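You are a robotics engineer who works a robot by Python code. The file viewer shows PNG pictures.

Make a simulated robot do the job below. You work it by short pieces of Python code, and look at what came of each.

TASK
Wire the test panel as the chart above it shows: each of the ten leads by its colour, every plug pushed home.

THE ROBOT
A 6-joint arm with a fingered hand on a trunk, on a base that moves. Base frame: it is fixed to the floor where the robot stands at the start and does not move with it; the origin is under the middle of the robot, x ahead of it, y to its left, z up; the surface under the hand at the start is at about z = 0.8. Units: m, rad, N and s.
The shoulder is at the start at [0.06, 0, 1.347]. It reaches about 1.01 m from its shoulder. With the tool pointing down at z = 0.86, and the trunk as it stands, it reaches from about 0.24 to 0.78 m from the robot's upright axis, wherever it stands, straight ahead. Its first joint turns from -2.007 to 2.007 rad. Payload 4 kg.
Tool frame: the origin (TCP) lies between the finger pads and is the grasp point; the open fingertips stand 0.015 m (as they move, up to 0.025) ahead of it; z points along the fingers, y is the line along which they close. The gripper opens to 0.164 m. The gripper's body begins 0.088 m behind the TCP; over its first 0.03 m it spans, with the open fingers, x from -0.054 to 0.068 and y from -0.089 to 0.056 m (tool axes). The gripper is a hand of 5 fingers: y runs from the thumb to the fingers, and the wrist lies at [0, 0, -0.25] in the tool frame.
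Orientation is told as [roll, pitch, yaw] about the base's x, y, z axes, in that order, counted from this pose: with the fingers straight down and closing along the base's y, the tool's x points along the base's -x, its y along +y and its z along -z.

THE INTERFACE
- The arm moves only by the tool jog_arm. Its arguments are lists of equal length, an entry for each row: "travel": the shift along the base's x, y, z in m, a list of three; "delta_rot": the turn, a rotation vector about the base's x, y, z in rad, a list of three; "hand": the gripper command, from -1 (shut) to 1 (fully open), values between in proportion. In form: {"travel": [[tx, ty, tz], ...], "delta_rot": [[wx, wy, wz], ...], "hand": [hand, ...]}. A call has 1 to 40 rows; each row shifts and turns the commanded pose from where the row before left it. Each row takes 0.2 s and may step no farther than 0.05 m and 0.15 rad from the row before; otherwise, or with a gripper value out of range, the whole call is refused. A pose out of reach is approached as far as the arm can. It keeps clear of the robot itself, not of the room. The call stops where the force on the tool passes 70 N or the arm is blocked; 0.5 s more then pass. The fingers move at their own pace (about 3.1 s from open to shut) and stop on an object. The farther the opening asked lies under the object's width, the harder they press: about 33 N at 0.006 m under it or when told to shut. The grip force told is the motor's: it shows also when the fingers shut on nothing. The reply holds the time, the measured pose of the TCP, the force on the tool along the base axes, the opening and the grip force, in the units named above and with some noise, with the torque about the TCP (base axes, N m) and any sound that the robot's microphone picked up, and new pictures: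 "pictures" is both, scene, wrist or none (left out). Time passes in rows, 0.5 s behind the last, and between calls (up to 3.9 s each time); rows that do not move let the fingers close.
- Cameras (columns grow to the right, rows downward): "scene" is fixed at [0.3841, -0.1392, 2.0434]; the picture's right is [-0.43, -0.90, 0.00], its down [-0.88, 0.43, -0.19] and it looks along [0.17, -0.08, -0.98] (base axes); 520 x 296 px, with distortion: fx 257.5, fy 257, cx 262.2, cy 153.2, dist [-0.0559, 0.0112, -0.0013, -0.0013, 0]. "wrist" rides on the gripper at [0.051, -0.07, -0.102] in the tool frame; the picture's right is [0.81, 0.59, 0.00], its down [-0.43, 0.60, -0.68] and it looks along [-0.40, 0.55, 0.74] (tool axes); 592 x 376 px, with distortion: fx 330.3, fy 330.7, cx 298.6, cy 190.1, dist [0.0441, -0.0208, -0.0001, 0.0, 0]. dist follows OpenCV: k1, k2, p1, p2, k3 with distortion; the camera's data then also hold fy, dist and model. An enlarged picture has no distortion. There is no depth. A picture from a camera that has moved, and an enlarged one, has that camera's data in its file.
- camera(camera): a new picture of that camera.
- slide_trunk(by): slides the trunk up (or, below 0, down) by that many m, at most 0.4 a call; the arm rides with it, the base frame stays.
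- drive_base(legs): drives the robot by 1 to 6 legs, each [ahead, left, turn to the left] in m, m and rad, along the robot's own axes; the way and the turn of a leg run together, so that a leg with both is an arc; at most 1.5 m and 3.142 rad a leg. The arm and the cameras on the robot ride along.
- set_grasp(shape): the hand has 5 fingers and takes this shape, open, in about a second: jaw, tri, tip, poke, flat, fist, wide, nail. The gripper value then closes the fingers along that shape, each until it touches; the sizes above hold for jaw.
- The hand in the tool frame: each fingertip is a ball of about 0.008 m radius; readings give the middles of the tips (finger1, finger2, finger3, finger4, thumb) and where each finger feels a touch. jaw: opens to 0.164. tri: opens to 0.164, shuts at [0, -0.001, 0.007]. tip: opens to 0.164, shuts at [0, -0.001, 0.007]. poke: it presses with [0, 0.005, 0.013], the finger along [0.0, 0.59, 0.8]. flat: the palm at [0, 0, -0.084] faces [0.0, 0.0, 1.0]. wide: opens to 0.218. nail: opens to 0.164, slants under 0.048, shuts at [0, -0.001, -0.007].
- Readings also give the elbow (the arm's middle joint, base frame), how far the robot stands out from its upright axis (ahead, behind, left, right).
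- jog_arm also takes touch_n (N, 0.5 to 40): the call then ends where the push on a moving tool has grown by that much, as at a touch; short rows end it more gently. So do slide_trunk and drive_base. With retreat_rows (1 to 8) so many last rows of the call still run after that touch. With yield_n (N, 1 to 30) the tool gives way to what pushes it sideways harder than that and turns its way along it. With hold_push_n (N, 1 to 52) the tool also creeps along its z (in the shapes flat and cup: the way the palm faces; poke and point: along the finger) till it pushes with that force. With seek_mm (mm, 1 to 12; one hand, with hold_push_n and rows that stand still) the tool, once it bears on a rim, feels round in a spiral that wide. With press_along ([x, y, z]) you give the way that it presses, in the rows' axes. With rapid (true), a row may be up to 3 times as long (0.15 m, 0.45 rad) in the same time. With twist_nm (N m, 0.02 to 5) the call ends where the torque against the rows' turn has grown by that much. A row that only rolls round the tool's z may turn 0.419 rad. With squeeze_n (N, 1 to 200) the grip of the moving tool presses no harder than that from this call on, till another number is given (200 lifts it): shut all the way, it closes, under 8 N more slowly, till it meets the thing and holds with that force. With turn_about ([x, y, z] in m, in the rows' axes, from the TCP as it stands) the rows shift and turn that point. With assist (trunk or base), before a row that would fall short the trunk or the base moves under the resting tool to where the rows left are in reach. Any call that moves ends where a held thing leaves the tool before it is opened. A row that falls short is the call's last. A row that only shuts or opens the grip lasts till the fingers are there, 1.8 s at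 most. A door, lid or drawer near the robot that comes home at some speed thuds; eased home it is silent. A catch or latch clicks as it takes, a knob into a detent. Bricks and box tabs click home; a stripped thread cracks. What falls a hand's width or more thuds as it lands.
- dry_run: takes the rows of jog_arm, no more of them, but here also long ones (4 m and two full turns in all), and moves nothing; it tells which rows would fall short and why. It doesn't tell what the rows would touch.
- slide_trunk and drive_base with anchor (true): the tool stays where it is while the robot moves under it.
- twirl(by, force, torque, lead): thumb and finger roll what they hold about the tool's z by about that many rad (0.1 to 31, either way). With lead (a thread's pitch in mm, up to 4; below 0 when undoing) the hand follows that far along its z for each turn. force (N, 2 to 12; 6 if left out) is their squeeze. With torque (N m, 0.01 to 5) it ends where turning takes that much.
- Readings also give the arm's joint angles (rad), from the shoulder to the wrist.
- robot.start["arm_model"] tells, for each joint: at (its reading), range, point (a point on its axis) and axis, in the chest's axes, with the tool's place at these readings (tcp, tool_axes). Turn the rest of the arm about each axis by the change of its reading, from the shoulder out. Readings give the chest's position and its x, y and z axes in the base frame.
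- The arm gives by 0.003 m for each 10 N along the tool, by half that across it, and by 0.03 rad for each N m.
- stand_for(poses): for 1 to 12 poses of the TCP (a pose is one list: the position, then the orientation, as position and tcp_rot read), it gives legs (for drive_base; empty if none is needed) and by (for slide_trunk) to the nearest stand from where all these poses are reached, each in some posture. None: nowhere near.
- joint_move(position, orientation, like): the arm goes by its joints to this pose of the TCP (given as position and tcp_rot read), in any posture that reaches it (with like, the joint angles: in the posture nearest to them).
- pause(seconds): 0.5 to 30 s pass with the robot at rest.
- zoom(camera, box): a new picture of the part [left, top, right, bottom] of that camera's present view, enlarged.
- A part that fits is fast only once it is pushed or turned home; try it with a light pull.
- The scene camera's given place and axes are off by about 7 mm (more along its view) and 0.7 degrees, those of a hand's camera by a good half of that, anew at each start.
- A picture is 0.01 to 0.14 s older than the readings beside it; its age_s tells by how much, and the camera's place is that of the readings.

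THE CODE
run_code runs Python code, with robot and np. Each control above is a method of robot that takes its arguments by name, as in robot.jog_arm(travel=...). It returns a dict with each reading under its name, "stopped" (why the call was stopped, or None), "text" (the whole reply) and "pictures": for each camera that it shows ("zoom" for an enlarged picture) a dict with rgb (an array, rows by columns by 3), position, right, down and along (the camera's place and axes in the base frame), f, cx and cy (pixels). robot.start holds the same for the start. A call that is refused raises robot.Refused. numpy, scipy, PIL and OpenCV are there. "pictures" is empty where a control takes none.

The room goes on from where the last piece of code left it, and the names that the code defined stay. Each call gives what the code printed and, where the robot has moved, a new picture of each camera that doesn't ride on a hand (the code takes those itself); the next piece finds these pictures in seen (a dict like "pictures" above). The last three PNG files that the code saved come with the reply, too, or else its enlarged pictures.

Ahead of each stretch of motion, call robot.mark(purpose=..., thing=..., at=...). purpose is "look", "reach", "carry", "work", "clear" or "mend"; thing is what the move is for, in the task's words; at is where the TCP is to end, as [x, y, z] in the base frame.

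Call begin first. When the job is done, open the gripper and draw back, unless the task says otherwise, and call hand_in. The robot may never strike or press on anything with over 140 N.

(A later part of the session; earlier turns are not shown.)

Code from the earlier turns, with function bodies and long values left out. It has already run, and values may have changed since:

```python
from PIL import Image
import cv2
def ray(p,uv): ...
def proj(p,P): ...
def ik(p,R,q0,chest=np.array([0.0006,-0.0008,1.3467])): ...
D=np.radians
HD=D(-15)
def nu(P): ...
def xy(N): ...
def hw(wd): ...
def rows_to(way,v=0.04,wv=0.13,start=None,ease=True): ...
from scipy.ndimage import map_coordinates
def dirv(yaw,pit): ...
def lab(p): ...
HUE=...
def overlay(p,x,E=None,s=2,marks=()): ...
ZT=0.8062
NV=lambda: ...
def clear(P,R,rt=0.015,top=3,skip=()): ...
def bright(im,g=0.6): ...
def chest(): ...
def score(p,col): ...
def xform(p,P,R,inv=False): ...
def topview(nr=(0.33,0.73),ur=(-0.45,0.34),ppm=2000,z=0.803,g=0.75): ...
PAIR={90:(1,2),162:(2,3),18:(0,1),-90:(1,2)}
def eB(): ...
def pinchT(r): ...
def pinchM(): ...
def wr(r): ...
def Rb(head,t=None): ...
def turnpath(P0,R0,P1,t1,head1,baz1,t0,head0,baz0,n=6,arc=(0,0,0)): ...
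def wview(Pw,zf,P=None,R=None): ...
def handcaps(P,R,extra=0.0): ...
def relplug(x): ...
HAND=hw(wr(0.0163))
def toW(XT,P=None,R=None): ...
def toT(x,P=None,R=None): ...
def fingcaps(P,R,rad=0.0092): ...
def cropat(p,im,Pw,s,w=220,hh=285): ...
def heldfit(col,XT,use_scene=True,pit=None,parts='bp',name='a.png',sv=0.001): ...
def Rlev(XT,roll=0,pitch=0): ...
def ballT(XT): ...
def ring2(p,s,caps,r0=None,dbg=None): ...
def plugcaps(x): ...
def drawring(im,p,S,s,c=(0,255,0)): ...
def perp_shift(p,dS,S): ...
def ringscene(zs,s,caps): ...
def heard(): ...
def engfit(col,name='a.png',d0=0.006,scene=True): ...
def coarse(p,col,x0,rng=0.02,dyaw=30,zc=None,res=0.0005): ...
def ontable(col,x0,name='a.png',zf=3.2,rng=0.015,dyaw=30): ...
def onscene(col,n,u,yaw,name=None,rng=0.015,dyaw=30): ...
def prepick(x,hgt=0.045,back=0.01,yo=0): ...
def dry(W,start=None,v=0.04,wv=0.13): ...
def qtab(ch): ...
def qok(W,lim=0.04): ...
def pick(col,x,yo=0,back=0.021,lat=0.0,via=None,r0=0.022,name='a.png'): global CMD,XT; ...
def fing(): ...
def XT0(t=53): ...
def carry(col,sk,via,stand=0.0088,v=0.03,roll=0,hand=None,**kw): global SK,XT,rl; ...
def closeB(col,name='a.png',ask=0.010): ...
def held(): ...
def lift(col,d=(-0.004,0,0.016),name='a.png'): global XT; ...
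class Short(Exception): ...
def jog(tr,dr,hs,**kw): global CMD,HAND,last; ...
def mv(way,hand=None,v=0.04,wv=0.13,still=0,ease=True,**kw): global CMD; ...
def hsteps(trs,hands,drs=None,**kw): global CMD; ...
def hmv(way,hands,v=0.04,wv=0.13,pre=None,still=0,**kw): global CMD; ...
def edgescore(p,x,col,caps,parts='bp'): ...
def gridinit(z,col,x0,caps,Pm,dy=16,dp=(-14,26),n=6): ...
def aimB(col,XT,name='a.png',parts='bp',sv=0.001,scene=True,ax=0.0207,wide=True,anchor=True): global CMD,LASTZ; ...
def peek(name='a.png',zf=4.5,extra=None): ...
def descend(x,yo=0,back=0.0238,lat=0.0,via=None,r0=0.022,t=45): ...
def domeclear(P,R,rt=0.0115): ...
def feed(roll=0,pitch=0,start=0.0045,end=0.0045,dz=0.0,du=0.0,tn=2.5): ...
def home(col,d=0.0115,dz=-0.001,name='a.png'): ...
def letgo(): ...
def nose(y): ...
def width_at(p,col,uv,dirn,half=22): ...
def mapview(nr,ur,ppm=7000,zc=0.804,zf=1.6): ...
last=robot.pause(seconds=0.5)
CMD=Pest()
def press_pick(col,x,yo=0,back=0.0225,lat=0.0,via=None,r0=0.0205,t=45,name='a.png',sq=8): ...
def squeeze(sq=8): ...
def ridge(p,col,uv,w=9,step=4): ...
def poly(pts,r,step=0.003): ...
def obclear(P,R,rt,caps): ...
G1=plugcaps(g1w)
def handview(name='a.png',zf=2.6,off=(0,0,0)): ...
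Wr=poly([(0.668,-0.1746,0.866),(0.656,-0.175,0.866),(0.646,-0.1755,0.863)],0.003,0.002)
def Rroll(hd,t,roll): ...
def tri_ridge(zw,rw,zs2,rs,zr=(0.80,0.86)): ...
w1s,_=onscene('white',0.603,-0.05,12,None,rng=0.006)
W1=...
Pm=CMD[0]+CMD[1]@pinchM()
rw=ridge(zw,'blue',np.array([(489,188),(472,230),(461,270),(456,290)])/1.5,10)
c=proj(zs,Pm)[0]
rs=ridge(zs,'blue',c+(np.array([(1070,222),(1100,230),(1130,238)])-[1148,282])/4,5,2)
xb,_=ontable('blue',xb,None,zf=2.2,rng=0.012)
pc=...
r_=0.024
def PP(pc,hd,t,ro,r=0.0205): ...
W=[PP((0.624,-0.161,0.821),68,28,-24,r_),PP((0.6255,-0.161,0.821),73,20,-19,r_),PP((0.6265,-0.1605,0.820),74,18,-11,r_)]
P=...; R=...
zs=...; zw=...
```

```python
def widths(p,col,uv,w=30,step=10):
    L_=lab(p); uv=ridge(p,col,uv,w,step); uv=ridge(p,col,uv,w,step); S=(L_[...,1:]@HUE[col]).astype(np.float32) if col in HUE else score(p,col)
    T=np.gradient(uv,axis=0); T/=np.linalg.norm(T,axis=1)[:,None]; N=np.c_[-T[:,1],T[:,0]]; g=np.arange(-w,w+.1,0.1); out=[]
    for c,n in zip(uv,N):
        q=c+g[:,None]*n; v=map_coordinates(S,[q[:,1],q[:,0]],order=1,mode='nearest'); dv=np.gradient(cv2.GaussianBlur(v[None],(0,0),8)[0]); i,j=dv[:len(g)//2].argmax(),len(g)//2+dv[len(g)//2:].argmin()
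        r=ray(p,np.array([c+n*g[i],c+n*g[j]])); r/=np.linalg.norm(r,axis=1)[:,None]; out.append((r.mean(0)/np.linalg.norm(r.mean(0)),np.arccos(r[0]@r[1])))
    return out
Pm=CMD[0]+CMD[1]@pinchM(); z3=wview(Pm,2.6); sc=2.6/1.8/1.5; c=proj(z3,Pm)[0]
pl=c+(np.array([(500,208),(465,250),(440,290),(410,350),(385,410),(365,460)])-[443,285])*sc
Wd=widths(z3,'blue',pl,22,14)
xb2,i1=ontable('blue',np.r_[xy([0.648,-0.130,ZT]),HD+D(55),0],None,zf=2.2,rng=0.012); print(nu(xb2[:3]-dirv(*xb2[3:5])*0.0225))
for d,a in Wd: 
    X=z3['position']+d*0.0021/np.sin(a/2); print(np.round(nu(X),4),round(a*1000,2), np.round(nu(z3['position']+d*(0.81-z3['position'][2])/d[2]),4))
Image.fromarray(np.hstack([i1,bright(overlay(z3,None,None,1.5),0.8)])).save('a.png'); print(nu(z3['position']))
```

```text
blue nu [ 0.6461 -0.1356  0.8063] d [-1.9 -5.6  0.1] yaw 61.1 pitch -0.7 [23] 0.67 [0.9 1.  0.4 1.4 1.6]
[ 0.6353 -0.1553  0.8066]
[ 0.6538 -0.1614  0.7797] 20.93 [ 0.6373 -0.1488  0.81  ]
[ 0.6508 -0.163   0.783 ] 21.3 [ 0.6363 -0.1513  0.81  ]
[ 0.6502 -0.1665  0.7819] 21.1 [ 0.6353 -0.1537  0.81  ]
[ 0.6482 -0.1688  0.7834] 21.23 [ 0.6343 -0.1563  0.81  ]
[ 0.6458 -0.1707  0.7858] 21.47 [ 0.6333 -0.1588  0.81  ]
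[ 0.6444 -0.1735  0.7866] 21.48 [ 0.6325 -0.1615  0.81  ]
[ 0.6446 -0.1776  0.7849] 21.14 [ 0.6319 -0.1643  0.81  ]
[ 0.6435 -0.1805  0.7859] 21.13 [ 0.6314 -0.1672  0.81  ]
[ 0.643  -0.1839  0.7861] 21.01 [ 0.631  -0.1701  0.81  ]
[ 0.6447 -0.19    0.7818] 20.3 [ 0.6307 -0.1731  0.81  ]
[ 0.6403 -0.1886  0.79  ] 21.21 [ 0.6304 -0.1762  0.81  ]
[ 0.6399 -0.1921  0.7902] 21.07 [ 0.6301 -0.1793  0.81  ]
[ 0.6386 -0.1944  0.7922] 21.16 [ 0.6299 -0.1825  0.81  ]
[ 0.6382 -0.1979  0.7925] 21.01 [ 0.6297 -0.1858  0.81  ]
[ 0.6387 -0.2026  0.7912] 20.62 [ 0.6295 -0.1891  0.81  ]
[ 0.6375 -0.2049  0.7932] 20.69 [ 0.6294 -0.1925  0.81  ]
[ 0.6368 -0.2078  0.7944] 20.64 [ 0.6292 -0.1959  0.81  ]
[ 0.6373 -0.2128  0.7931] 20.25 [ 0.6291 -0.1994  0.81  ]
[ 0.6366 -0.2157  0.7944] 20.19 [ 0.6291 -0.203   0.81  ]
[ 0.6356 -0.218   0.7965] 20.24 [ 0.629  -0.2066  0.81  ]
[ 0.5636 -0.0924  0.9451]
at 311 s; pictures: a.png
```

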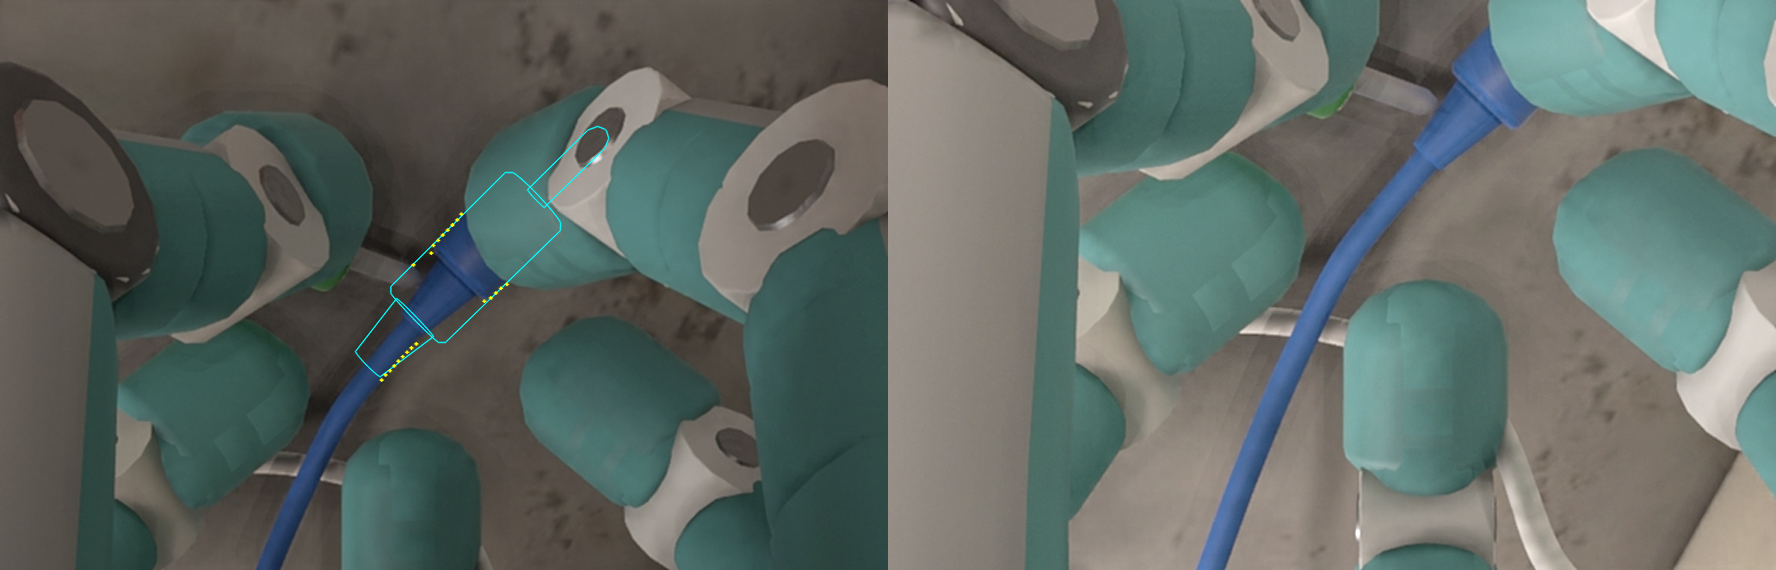

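```python
for pc in [(0.6365,-0.154,0.8105),(0.638,-0.151,0.8100)]:
 for hd in (66,74):
  for t in (14,20,26):
    for ro in (-4,-9):
        P,R=PP(pc,hd,t,ro,0.023); q,e=ik(P,R,np.array(last['joint angles']),chest())
        print(pc,hd,t,ro,clear(P,R,0.023,3,skip=('table',)),'g1',obclear(P,R,0.023,G1),np.round(q[[1,5]],2))
```

```text
(0.6365, -0.154, 0.8105) 66 14 -4 [(-6.8, 'spa', 'f2.2'), (4.3, 'plug_spaI', 'f2.2'), (15.1, 'sta', 'f2.1')] g1 (-5.8, 'f4.0') [0.64 1.36]
(0.6365, -0.154, 0.8105) 66 14 -9 [(-1.9, 'spa', 'f2.2'), (6.9, 'plug_spaI', 'f2.2'), (15.0, 'sta', 'f2.1')] g1 (-6.0, 'f4.0') [0.57 1.23]
(0.6365, -0.154, 0.8105) 66 20 -4 [(-6.1, 'spa', 'f2.2'), (-0.3, 'plug_spaI', 'f2.2'), (17.7, 'sta', 'f2.1')] g1 (-5.7, 'f4.0') [0.64 1.35]
(0.6365, -0.154, 0.8105) 66 20 -9 [(-1.3, 'spa', 'f2.2'), (1.9, 'plug_spaI', 'f2.2'), (17.7, 'sta', 'f2.1')] g1 (-6.0, 'f4.0') [0.56 1.23]
(0.6365, -0.154, 0.8105) 66 26 -4 [(-5.6, 'plug_spaI', 'f2.2'), (-3.6, 'spa', 'f2.2'), (16.8, 'plug_lampI', 'wrist')] g1 (-5.7, 'f4.0') [0.64 1.35]
(0.6365, -0.154, 0.8105) 66 26 -9 [(-3.0, 'plug_spaI', 'f2.2'), (1.3, 'spa', 'f2.2'), (20.6, 'sta', 'f2.1')] g1 (-6.0, 'f4.0') [0.57 1.23]
(0.6365, -0.154, 0.8105) 74 14 -4 [(0.1, 'spa', 'f2.2'), (5.3, 'plug_spaI', 'f3.2'), (10.3, 'sta', 'f2.1')] g1 (-4.3, 'f4.0') [0.67 1.41]
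(0.6365, -0.154, 0.8105) 74 14 -9 [(3.7, 'spa', 'f2.2'), (5.7, 'plug_spaI', 'f3.2'), (11.0, 'sta', 'f2.1')] g1 (-4.6, 'f4.0') [0.59 1.27]
(0.6365, -0.154, 0.8105) 74 20 -4 [(-3.6, 'spa', 'f2.2'), (5.3, 'plug_spaI', 'f2.2'), (13.0, 'sta', 'f2.1')] g1 (-4.3, 'f4.0') [0.68 1.42]
(0.6365, -0.154, 0.8105) 74 20 -9 [(1.2, 'spa', 'f2.2'), (8.3, 'plug_spaI', 'f2.2'), (13.7, 'sta', 'f2.1')] g1 (-4.5, 'f4.0') [0.6 1.3]
(0.6365, -0.154, 0.8105) 74 26 -4 [(-4.4, 'spa', 'f2.2'), (0.7, 'plug_spaI', 'f2.2'), (6.3, 'plug_lampI', 'wrist')] g1 (-4.2, 'f4.0') [0.69 1.44]
(0.6365, -0.154, 0.8105) 74 26 -9 [(1.0, 'spa', 'f2.2'), (3.0, 'plug_spaI', 'f2.2'), (16.6, 'sta', 'f2.1')] g1 (-4.5, 'f4.0') [0.61 1.32]
(0.638, -0.151, 0.81) 66 14 -4 [(-4.6, 'spa', 'f2.2'), (5.8, 'plug_spaI', 'f3.2'), (11.8, 'sta', 'f2.1')] g1 (-7.7, 'f4.0') [0.65 1.36]
(0.638, -0.151, 0.81) 66 14 -9 [(-0.8, 'spa', 'f2.2'), (6.5, 'plug_spaI', 'f3.2'), (11.7, 'sta', 'f2.1')] g1 (-8.0, 'f4.0') [0.57 1.23]
(0.638, -0.151, 0.81) 66 20 -4 [(-7.3, 'spa', 'f2.2'), (2.1, 'plug_spaI', 'f2.2'), (14.4, 'sta', 'f2.1')] g1 (-7.7, 'f4.0') [0.64 1.35]
(0.638, -0.151, 0.81) 66 20 -9 [(-2.0, 'spa', 'f2.2'), (4.9, 'plug_spaI', 'f2.2'), (14.3, 'sta', 'f2.1')] g1 (-8.0, 'f4.0') [0.56 1.22]
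(0.638, -0.151, 0.81) 66 26 -4 [(-5.1, 'spa', 'f2.2'), (-2.6, 'plug_spaI', 'f2.2'), (16.8, 'plug_lampI', 'wrist')] g1 (-7.7, 'f4.0') [0.64 1.35]
(0.638, -0.151, 0.81) 66 26 -9 [(-0.2, 'plug_spaI', 'f2.2'), (-0.2, 'spa', 'f2.2'), (17.3, 'sta', 'f2.1')] g1 (-8.0, 'f4.0') [0.57 1.23]
(0.638, -0.151, 0.81) 74 14 -4 [(1.6, 'spa', 'f2.2'), (2.1, 'plug_spaI', 'f3.2'), (7.0, 'sta', 'f2.1')] g1 (-6.6, 'f4.0') [0.67 1.41]
(0.638, -0.151, 0.81) 74 14 -9 [(2.4, 'plug_spaI', 'f3.2'), (5.6, 'spa', 'f2.2'), (7.7, 'sta', 'f2.1')] g1 (-6.9, 'f4.0') [0.59 1.27]
(0.638, -0.151, 0.81) 74 20 -4 [(-2.0, 'spa', 'f2.2'), (7.3, 'plug_spaI', 'f3.2'), (9.6, 'sta', 'f2.1')] g1 (-6.6, 'f4.0') [0.68 1.42]
(0.638, -0.151, 0.81) 74 20 -9 [(2.1, 'spa', 'f2.2'), (7.3, 'plug_spaI', 'f3.2'), (10.4, 'sta', 'f2.1')] g1 (-6.9, 'f4.0') [0.6  1.29]
(0.638, -0.151, 0.81) 74 26 -4 [(-5.1, 'spa', 'f2.2'), (2.4, 'plug_spaI', 'f2.2'), (6.3, 'plug_lampI', 'wrist')] g1 (-6.6, 'f4.0') [0.69 1.44]
(0.638, -0.151, 0.81) 74 26 -9 [(0.3, 'spa', 'f2.2'), (5.9, 'plug_spaI', 'f2.2'), (13.2, 'sta', 'f2.1')] g1 (-6.8, 'f4.0') [0.61 1.32]
at 311 s; pictures: none, as the robot has not moved
```

```python
W=[PP((0.6335,-0.1555,0.818),75,16,-10,0.023),PP((0.6352,-0.1552,0.8135),76,16,-9,0.023),PP((0.6355,-0.1552,0.8105),76,16,-8.5,0.023)]
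try: hmv(W,[hw(wr(0.023))],v=0.004,wv=0.08,still=1,touch_n=4.5)
except Short as e: print(e)
fing(); zw,zs=handview(zf=2.2); print(nu(CMD[0]+CMD[1]@pinchM()),last['ft_torque'])
```

```text
t 312.9 nu [ 0.6372 -0.1406  0.822 ] err [-0.5 -1.3 -0.3] F [-0.5 -0.4  2. ] stop None [] q [0.59, 0.597, 0.0, 1.127, 0.302, 1.306, 0.133]
r [22.  24.  22.7 23.1 23. ] z [6.7 7.7 6.1 6.8 7.5] pair gap 27.8 w 0.0302 g 0.0 touch(fwd,left,up) 
[ 0.6353 -0.1556  0.811 ] [-0.05, -0.06, 0.01]
at 313 s; pictures: scene, a.png
```

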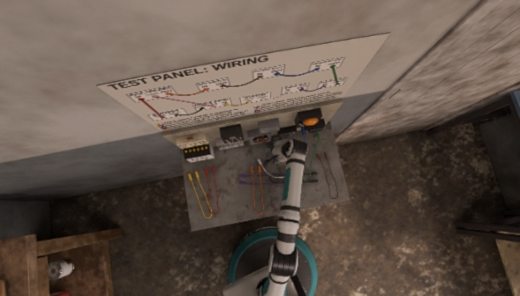

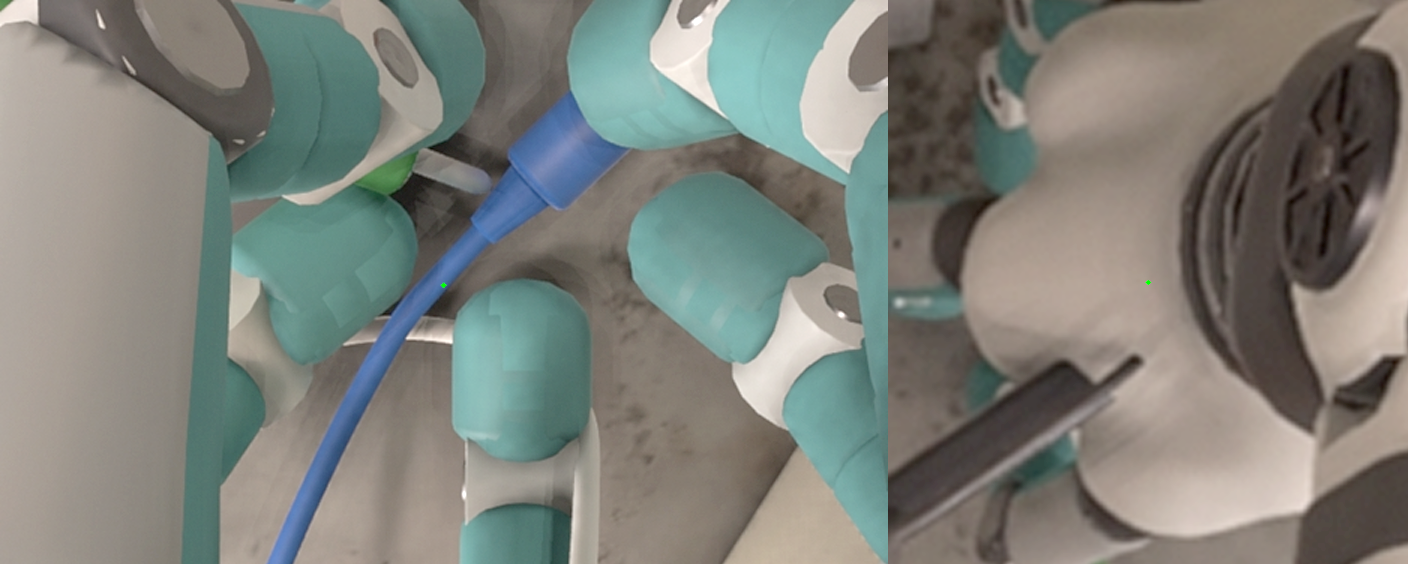

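```python
hsteps([[0,0,-0.0015],[0,0,-0.0015],[0,0,0],[0,0,0]],[hw(0.024),hw(0.018),hw(0.008),hw(0.008)],squeeze_n=7); fing(); zw,zs=handview('b.png',zf=2.2); print(nu(CMD[0]+CMD[1]@pinchM()),last['touch'])
```

```text
t 314.3 nu [ 0.6377 -0.1397  0.8206] F [-0.7 -0.9  4.8] stop None []
r [10.7 13.  10.8 16.8 11.4] z [5.1 6.  6.4 6.  5.6] pair gap 16.6 w 0.013 g 4.7 touch(fwd,left,up) 1:[17.  -1.5 11.6] 2:[ 15.9 -10.7   7.7] 3:[ 7.8 -6.4  0. ] 4:[ 3.4  9.9 -1.9] 5:[11.2  9.8  7. ]
[ 0.6358 -0.1488  0.8114] [[0.0085, -0.0023, 0.01], [0.008, 0.0075, 0.012], [-0.0039, 0.0069, 0.0117], [-0.0132, -0.0072, 0.01], [-0.0019, -0.0108, 0.0092]]
at 314 s; pictures: scene, b.png
```

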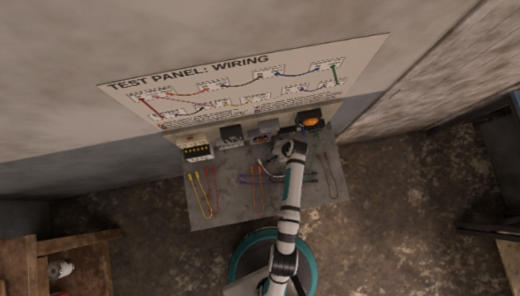

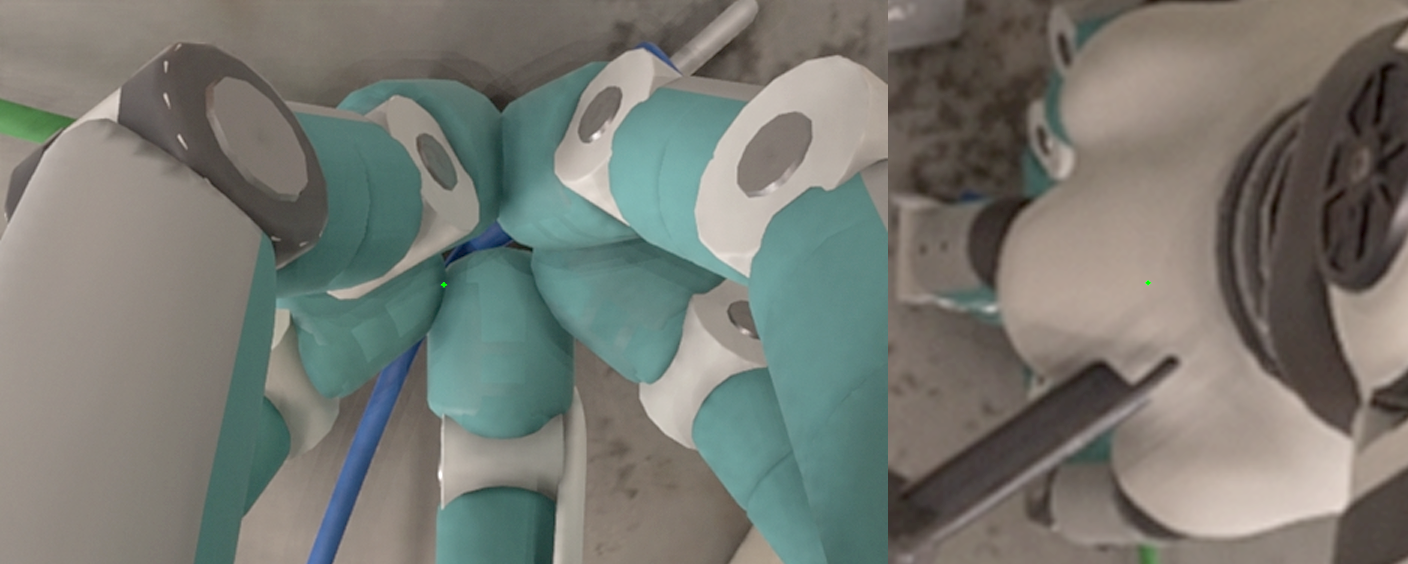

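```python
mv([(CMD[0]+[0,0,0.009],CMD[1])],v=0.005); fing(); zw,zs=handview('b.png',zf=1.8); print(nu(CMD[0]+CMD[1]@pinchM()),last['touch'])
```

```text
t 316.2 nu [ 0.6377 -0.1398  0.8256] err [-0.  -0.1 -4. ] F [-0.3  1.1 -0.6] stop stopped in row 4: the held thing left the tool; the commanded pose is now the measured one []
r [10.3 11.3  9.4 13.1 10.3] z [4.3 4.8 5.  5.2 5. ] pair gap 14.0 w 0.0104 g 6.0 touch(fwd,left,up) 
Traceback (most recent call last):
  File "code178", line 1, in <module>
    mv([(CMD[0]+[0,0,0.009],CMD[1])],v=0.005); fing(); zw,zs=handview('b.png',zf=1.8); print(nu(CMD[0]+CMD[1]@pinchM()),last['touch'])
                                                                                                                        ~~~~^^^^^^^^^
KeyError: 'touch'
at 316 s; pictures: scene, b.png
```

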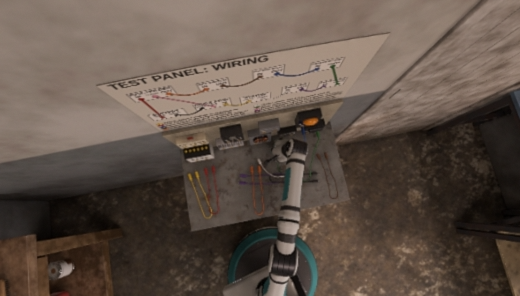

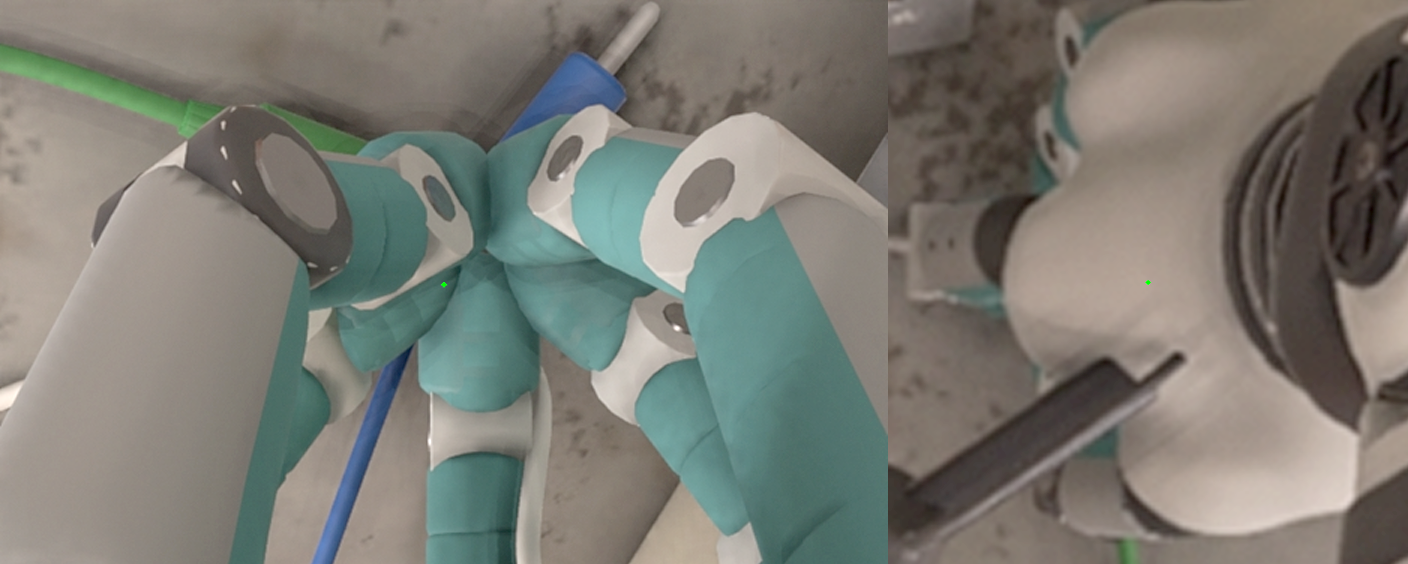

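```python
R=Rroll(80,13,-5); c0=np.array([0,0,0.005]); T=lambda n,u,z:(xy([n,u,z])-R@c0,R)
robot.mark(purpose='mend',thing='green plug: slide it back, away from the blue plug',at=T(0.588,-0.135,0.817)[0].tolist())
tr,dr,ps=rows_to([T(0.628,-0.1385,0.824),T(0.616,-0.1378,0.8225)],0.007,0.08,start=CMD,ease=False); tr+=[[0,0,-0.002]]*5; dr+=[[0,0,0]]*5
print(qok([T(0.616,-0.1378,0.815),T(0.588,-0.136,0.815)]))
hsteps(tr,[HAND]*len(tr),dr,touch_n=3); fing(); print(nu(CMD[0]+CMD[1]@c0),last.get('touch')); handview('b.png',zf=1.6);
```

```text
True
t 318.2 nu [ 0.6144 -0.1381  0.827 ] F [ 0.2 -0.9  0.5] stop stopped in row 6: the force on the tool changed by as much a []
r [12.2 12.4 13.6 12.7 11.5] z [6.  6.9 7.  7.5 7.1] pair gap 15.4 w 0.0077 g 0.1 touch(fwd,left,up) 5:[10.7 11.4  5.7]
[ 0.615  -0.1371  0.8222] [None, None, None, None, [-0.0021, -0.0099, 0.0108]]
at 318 s; pictures: scene, b.png
```

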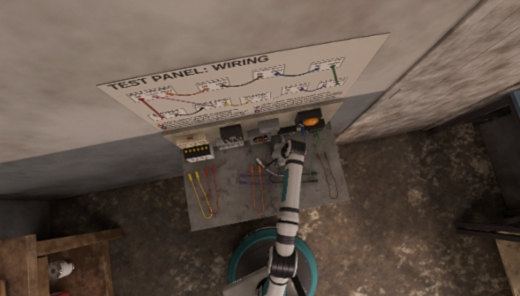

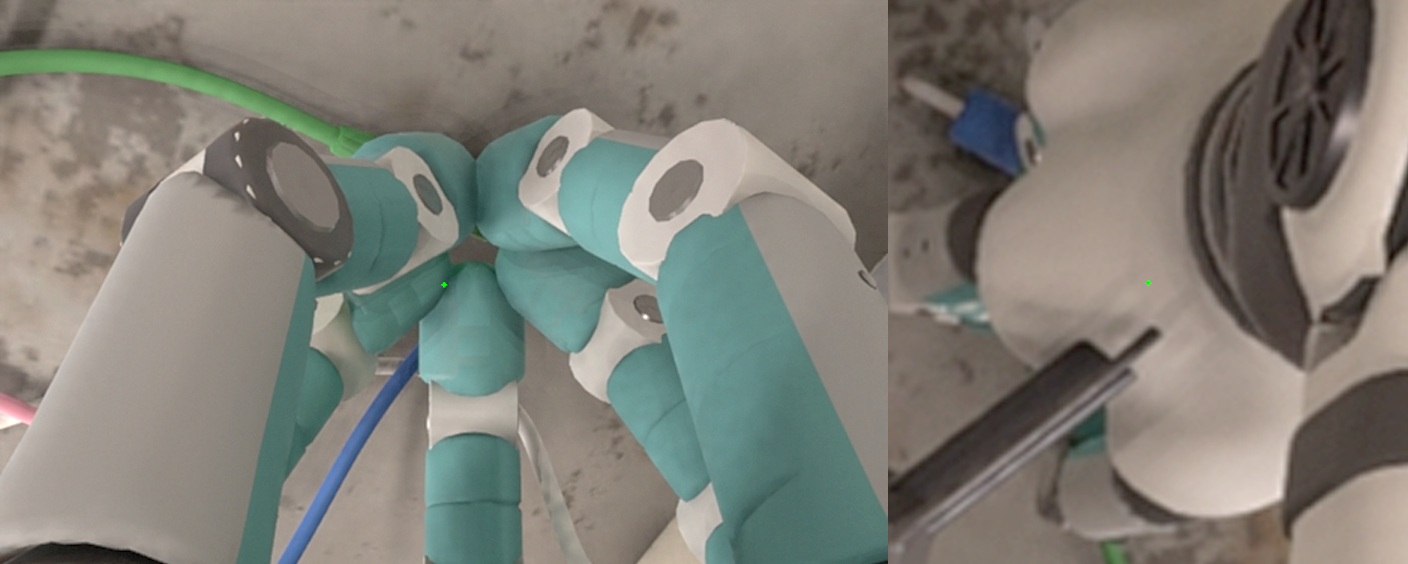

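```python
tr=[[0,0,-0.002]]+[xy([-0.003,0.0002,-0.0005])]+[xy([-0.006,0.0004,0])]*4+[xy([-0.002,0,0])]
hsteps(tr,[HAND]*len(tr),touch_n=12); fing()
robot.mark(purpose='mend',thing='blue lead, second plug: set two tips behind its barrel',at=PP((0.636,-0.15,0.825),70,18,-8,0.022)[0].tolist())
hmv([(CMD[0]+[0,0,0.012],CMD[1]),PP((0.615,-0.150,0.835),74,18,-9,0.022),PP((0.630,-0.152,0.830),74,18,-9,0.022)],[HAND,hw(0.02),hw(0.03),hw(0.034)],v=0.012,still=1); fing(); zw,zs=handview('b.png',zf=1.4);
```

```text
t 320.3 nu [ 0.586  -0.1368  0.8253] F [ 0.8 -0.1  0.6] stop None []
r [12.2 13.2 12.2 12.7 11.5] z [6.  5.9 7.2 7.1 7.1] pair gap 14.0 w 0.008 g 0.0 touch(fwd,left,up) 
t 322.1 nu [ 0.6333 -0.1366  0.8411] err [ 1.1  0.7 -0.9] F [-1.3  0.2  0.1] stop None [] q [0.599, 0.565, 0.0, 1.133, 0.33, 1.325, 0.159]
r [23.3 24.6 24.4 23.5 24.3] z [5.9 7.3 7.5 6.7 7.5] pair gap 28.3 w 0.0325 g 0.1 touch(fwd,left,up)
at 322 s; pictures: scene, b.png
```

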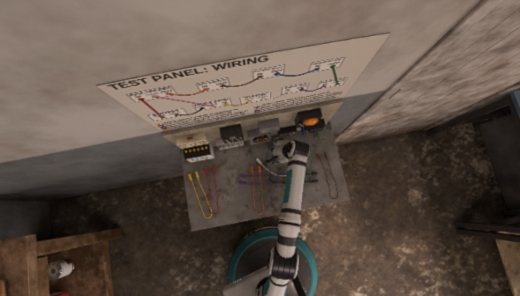

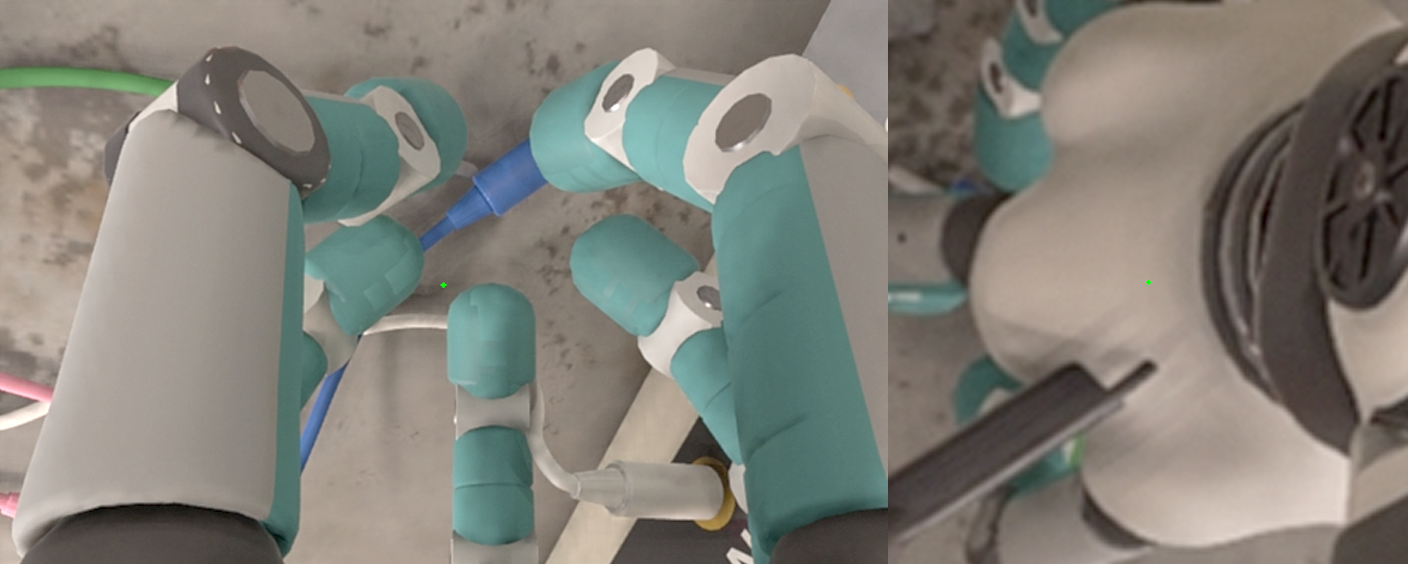

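```python
Image.fromarray(mapview((0.55,0.70),(-0.21,-0.08),6000,0.8065,1.3)).save('a.png'); print(nu(CMD[0]+CMD[1]@pinchM()))
```

```text
[ 0.6302 -0.1531  0.829 ]
at 322 s; pictures: a.png
```

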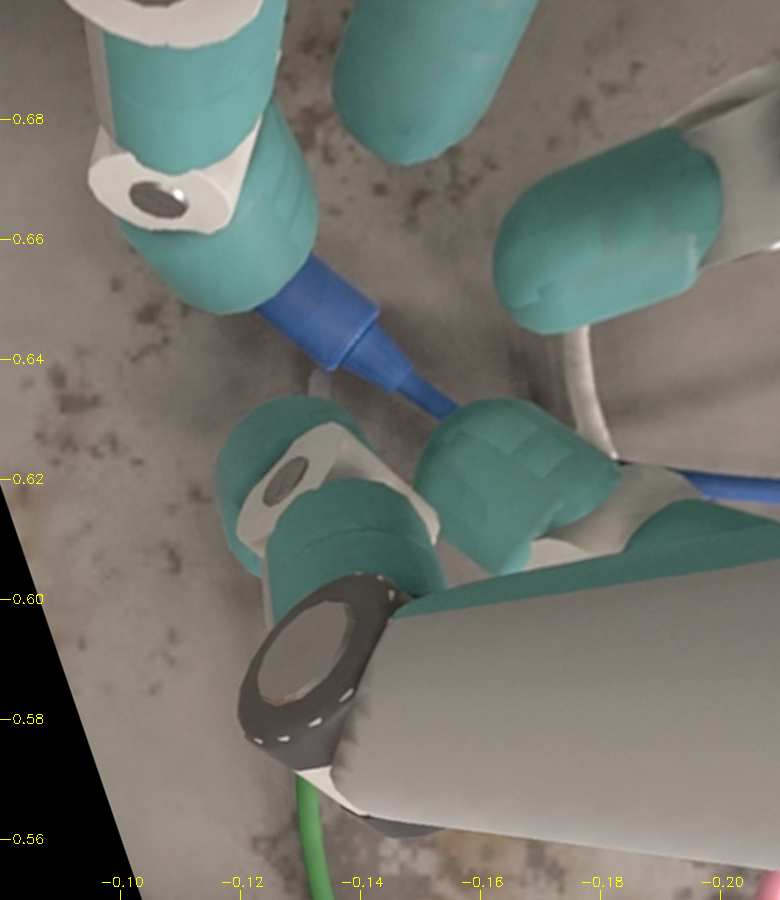

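```python
PAIR[234]=(3,4); BAZ=234
W=[PP((0.6085,-0.133,0.822),1,19,0,0.026),PP((0.608,-0.133,0.812),1,20,0,0.026)]
for P,R in rows_to(W,0.006,0.1,start=CMD)[2]: print(clear(P,R,0.026,2),obclear(P,R,0.026,Wr))
robot.mark(purpose='mend',thing='green plug: slide it back, away from the blue plug',at=W[-1][0].tolist())
if qok(W):
    tr,dr,ps=rows_to(W,0.006,0.08,start=CMD,ease=False); tr+=[[0,0,-0.002]]*3; dr+=[[0,0,0]]*3
    hsteps(tr,[hw(wr(0.027))]*len(tr),dr,touch_n=5); fing(); print(nu(CMD[0]+CMD[1]@pinchM())); Image.fromarray(mapview((0.55,0.70),(-0.21,-0.08),6000,0.8065,1.3)).save('a.png')
```

```text
[(3.2, 'plug_spaI', 'f3.1'), (8.9, 'spa', 'f2.2')] (-0.3, 'f3.1')
[(6.1, 'plug_spaI', 'f3.1'), (12.2, 'sta', 'f2.2')] (-1.9, 'f3.1')
[(9.4, 'plug_spaI', 'f3.1'), (12.3, 'sta', 'f2.2')] (-0.9, 'f3.1')
[(9.5, 'table', 'f4.0'), (12.1, 'plug_spaI', 'f3.1')] (0.8, 'f3.1')
[(5.0, 'table', 'f4.0'), (13.3, 'plug_spaI', 'f3.1')] (2.8, 'f3.1')
[(3.0, 'table', 'f4.0'), (13.9, 'plug_spaI', 'f3.1')] (3.9, 'f3.1')
t 324.5 nu [ 0.6255 -0.1334  0.8229] F [ 0.1 -1.7  0.6] stop stopped in row 8: the force on the tool changed by as much a []
r [25.6 26.8 27.5 27.  26.2] z [6.2 6.6 6.3 6.6 6.1] pair gap 32.2 w 0.0388 g 0.0 touch(fwd,left,up) 5:[ 3.3 12.7 -9. ]
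[ 0.6078 -0.1339  0.8098]
at 325 s; pictures: scene, a.png
```

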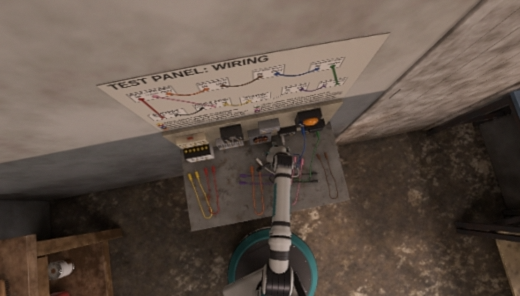

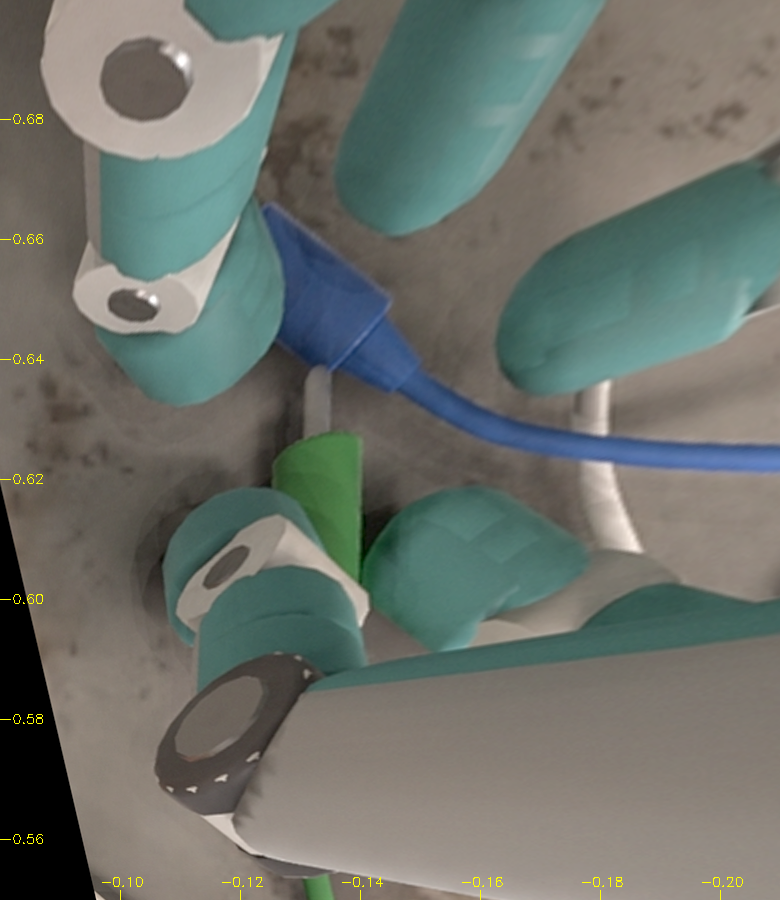

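```python
hsteps([[0,0,-0.002],[0,0,-0.001],[0,0,0]],[hw(0.034),hw(0.021),hw(0.021)],squeeze_n=5); fing(); print(nu(CMD[0]+CMD[1]@pinchM()))
if held():
    mv([(CMD[0]+xy([-0.006,0,0.0015]),CMD[1]),(CMD[0]+xy([-0.028,0,0.0015]),CMD[1])],v=0.008); fing()
Image.fromarray(mapview((0.55,0.70),(-0.21,-0.08),6000,0.8065,1.3)).save('a.png')
```

```text
t 325.6 nu [ 0.6235 -0.1321  0.8192] F [-0.4  1.2  0.9] stop None []
r [17.6 17.4 18.8 18.3 21.4] z [3.2 4.  4.4 4.1 3.5] pair gap 24.9 w 0.034 g 4.6 touch(fwd,left,up) 4:[ 1.3 -5.9 -2.1] 5:[ 2.7  5.9 -6.9]
[ 0.6102 -0.1315  0.8104]
t 327.4 nu [ 0.5967 -0.1324  0.8217] err [ 1.2 -0.3  1. ] F [0.4 0.  1.2] stop None []
r [16.6 16.4 17.1 15.9 18.5] z [5.  3.6 4.8 5.7 5.7] pair gap 20.7 w 0.0249 g 2.7 touch(fwd,left,up) 4:[ 1.2 -5.9 -1. ] 5:[ 0.3  4.1 -2.2]
at 327 s; pictures: scene, a.png
```

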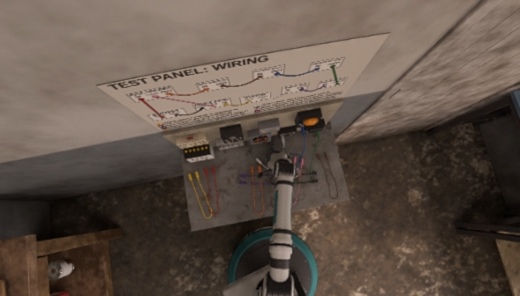

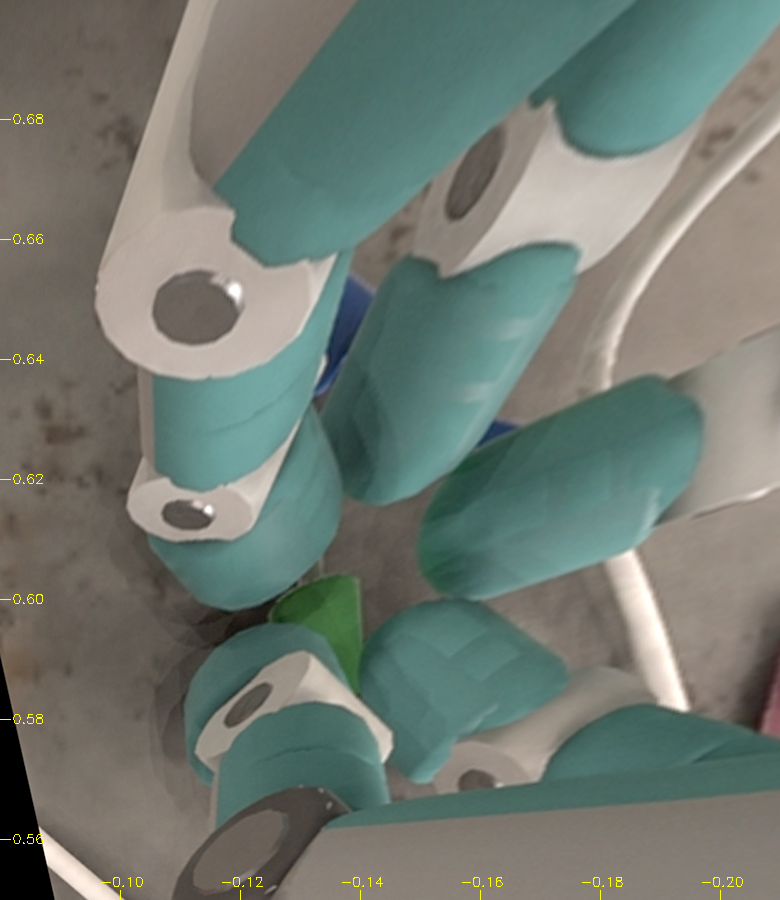

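```python
BAZ=162
Pt,Rt=PP((0.630,-0.150,0.828),66,21,-7,0.022)
robot.mark(purpose='mend',thing='blue lead, second plug: pinch its sleeve',at=Pt.tolist())
hmv([(CMD[0]+[0,0,0.016],CMD[1]),(Pt+[0,0,0.003]-NV()*0.01,Rt),(Pt,Rt)],[hw(0.036),hw(0.036),hw(0.036),hw(0.034)],v=0.012,pre=[([0,0,0],hw(0.034)),([0,0,0.001],hw(0.036))],still=1); fing()
Image.fromarray(mapview((0.55,0.70),(-0.21,-0.08),6000,0.8065,1.3)).save('a.png')
xb3,i1=ontable('blue',np.r_[xy([0.6515,-0.1295,ZT]),HD+D(50),0],'b.png',zf=2.2,rng=0.008,dyaw=15)
```

```text
t 330.1 nu [ 0.6347 -0.1376  0.8402] err [ 0.4 -1.1 -0.6] F [ 0.6  0.1 -0.8] stop None [] q [0.613, 0.56, 0.0, 1.154, 0.374, 1.3, 0.274]
r [24.8 24.8 25.8 25.  25.6] z [5.8 6.7 6.3 7.2 7.4] pair gap 30.3 w 0.0339 g 0.0 touch(fwd,left,up) 
blue nu [ 0.6501 -0.1289  0.8064] d [-1.4  0.6  0.2] yaw 51.5 pitch -0.9 [56] 0.13 [0.1 0.2 0.3 0.8 1.4]
at 330 s; pictures: scene, a.png, b.png
```

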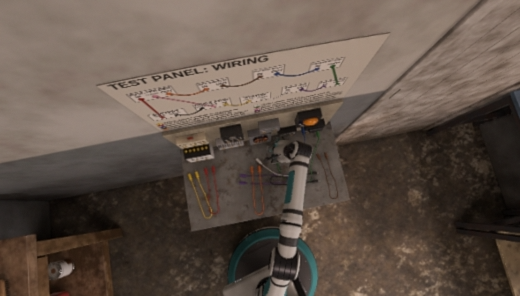

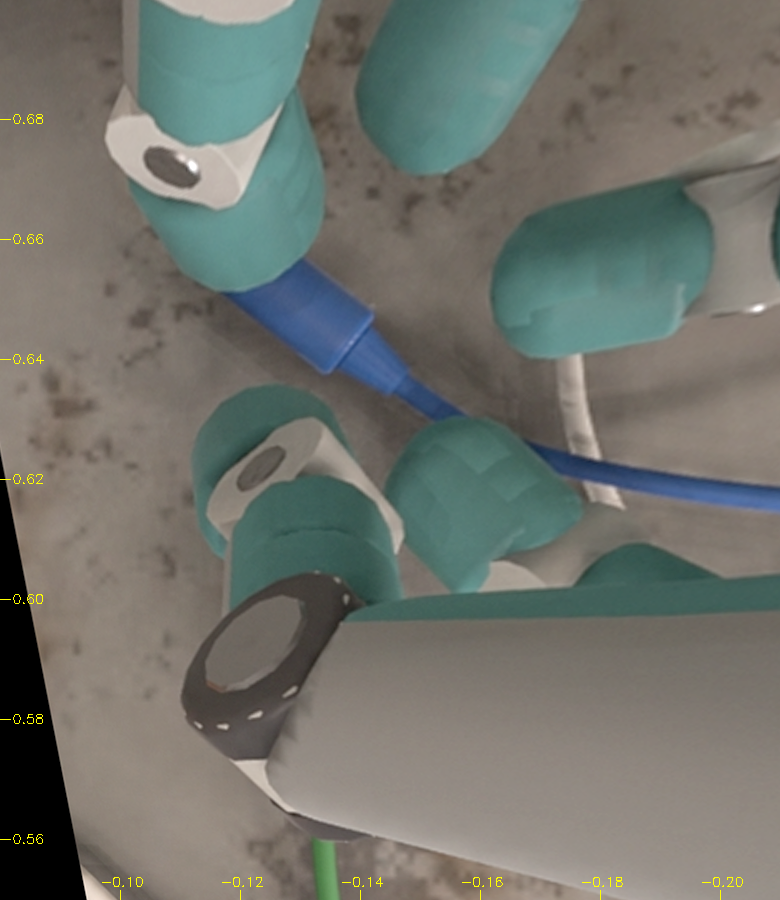

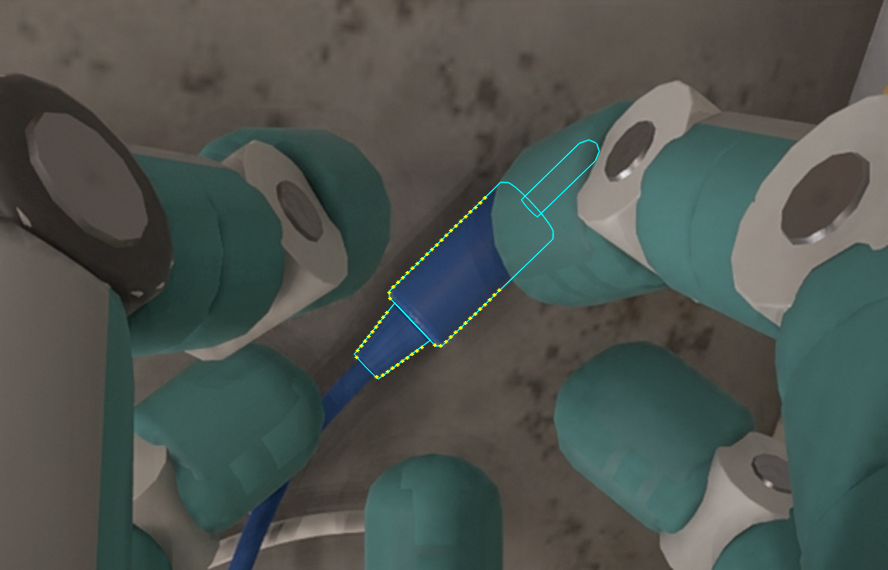

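```python
pp=nu(xb3[:3]-dirv(xb3[3],0)*0.0228); pp[2]=0.808
for hd in (56,62,68):
  for t in (18,24,30):
    for ro in (-3,-7):
        P,R=PP(pp,hd,t,ro,0.020); q,e=ik(P,R,np.array(last['joint angles']),chest())
        print(hd,t,ro,clear(P,R,0.020,2,skip=('table',)),obclear(P,R,0.020,Wr),np.round(q[[1,5]],2))
```

```text
56 18 -3 [(-3.4, 'plug_spaI', 'f2.2'), (-2.8, 'spa', 'f2.2')] (5.6, 'f2.2') [0.61 1.29]
56 18 -7 [(0.1, 'plug_spaI', 'f2.2'), (0.6, 'spa', 'f2.2')] (7.3, 'f2.2') [0.55 1.19]
56 24 -3 [(-6.8, 'plug_spaI', 'f2.2'), (0.5, 'spa', 'f2.2')] (0.7, 'f2.2') [0.59 1.26]
56 24 -7 [(-4.5, 'plug_spaI', 'f2.2'), (3.9, 'spa', 'f2.2')] (1.8, 'f2.2') [0.53 1.16]
56 30 -3 [(-11.5, 'plug_spaI', 'f2.2'), (3.8, 'spa', 'f2.2')] (-3.2, 'f2.2') [0.58 1.24]
56 30 -7 [(-9.3, 'plug_spaI', 'f2.2'), (7.3, 'spa', 'f2.2')] (-3.6, 'f2.2') [0.53 1.15]
62 18 -3 [(-3.6, 'spa', 'f2.2'), (0.8, 'plug_spaI', 'f2.2')] (7.7, 'f3.2') [0.63 1.33]
62 18 -7 [(0.4, 'spa', 'f2.2'), (4.1, 'plug_spaI', 'f2.2')] (6.9, 'f3.2') [0.57 1.23]
62 24 -3 [(-4.1, 'plug_spaI', 'f2.2'), (-1.1, 'spa', 'f2.2')] (4.1, 'f2.2') [0.62 1.32]
62 24 -7 [(-0.4, 'plug_spaI', 'f2.2'), (2.6, 'spa', 'f2.2')] (5.8, 'f2.2') [0.56 1.22]
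62 30 -3 [(-7.2, 'plug_spaI', 'f2.2'), (1.7, 'spa', 'f2.2')] (-0.6, 'f2.2') [0.62 1.32]
62 30 -7 [(-5.2, 'plug_spaI', 'f2.2'), (5.4, 'spa', 'f2.2')] (0.6, 'f2.2') [0.56 1.23]
68 18 -3 [(-1.4, 'spa', 'f2.2'), (5.4, 'plug_spaI', 'f2.2')] (6.1, 'f3.2') [0.65 1.38]
68 18 -7 [(2.4, 'spa', 'f2.2'), (7.7, 'plug_spaI', 'f3.2')] (4.9, 'f3.2') [0.59 1.28]
68 24 -3 [(-1.9, 'spa', 'f2.2'), (-0.4, 'plug_spaI', 'f2.2')] (7.8, 'f2.2') [0.65 1.38]
68 24 -7 [(2.1, 'spa', 'f2.2'), (2.7, 'plug_spaI', 'f2.2')] (9.0, 'f2.2') [0.59 1.28]
68 30 -3 [(-5.4, 'plug_spaI', 'f2.2'), (0.1, 'spa', 'f2.2')] (2.4, 'f2.2') [0.66 1.39]
68 30 -7 [(-1.9, 'plug_spaI', 'f2.2'), (4.0, 'spa', 'f2.2')] (4.0, 'f2.2') [0.6 1.3]
at 330 s; pictures: none, as the robot has not moved
```

```python
W=[PP(pp+[-0.001,0,0.012],64,21,-6,0.0205),PP(pp+[0,0,0.004],63,21,-4,0.0205)]
tr,dr,ps=rows_to(W,0.005,0.08,start=CMD,ease=False); tr+=[[0,0,-0.003]]*2+[[0,0,-0.002]]*1; dr+=[[0,0,0]]*3
hsteps(tr,[hw(wr(0.0205))]*len(tr),dr,touch_n=12); fing(); print(nu(CMD[0]+CMD[1]@pinchM()),last['ft_torque'])
xb4,i1=ontable('blue',xb3,'b.png',zf=2.2,rng=0); print(relplug(xb4))
```

```text
t 332.1 nu [ 0.6418 -0.1348  0.8186] F [-1.8 -0.7  8.8] stop None []
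r [19.8 20.1 19.  17.7 20.2] z [6.  6.6 5.9 4.3 7.2] pair gap 22.4 w 0.0243 g 0.0 touch(fwd,left,up) 2:[ -5.6 -57.7  53.2] 3:[ 5.8 -4.3 -8.3] 4:[ 5.4  5.7 -6.1]
[ 0.6374 -0.1458  0.8087] [-0.14, 0.05, -0.02]
blue nu [ 0.6505 -0.1286  0.8065] d [0.4 0.2 0.1] yaw 50.2 pitch -1.3 [32] 0.1 [0.2 0.2 0.4 0.9 1.5]
[-21.6  -0.9   2.2]
at 332 s; pictures: scene, b.png
```

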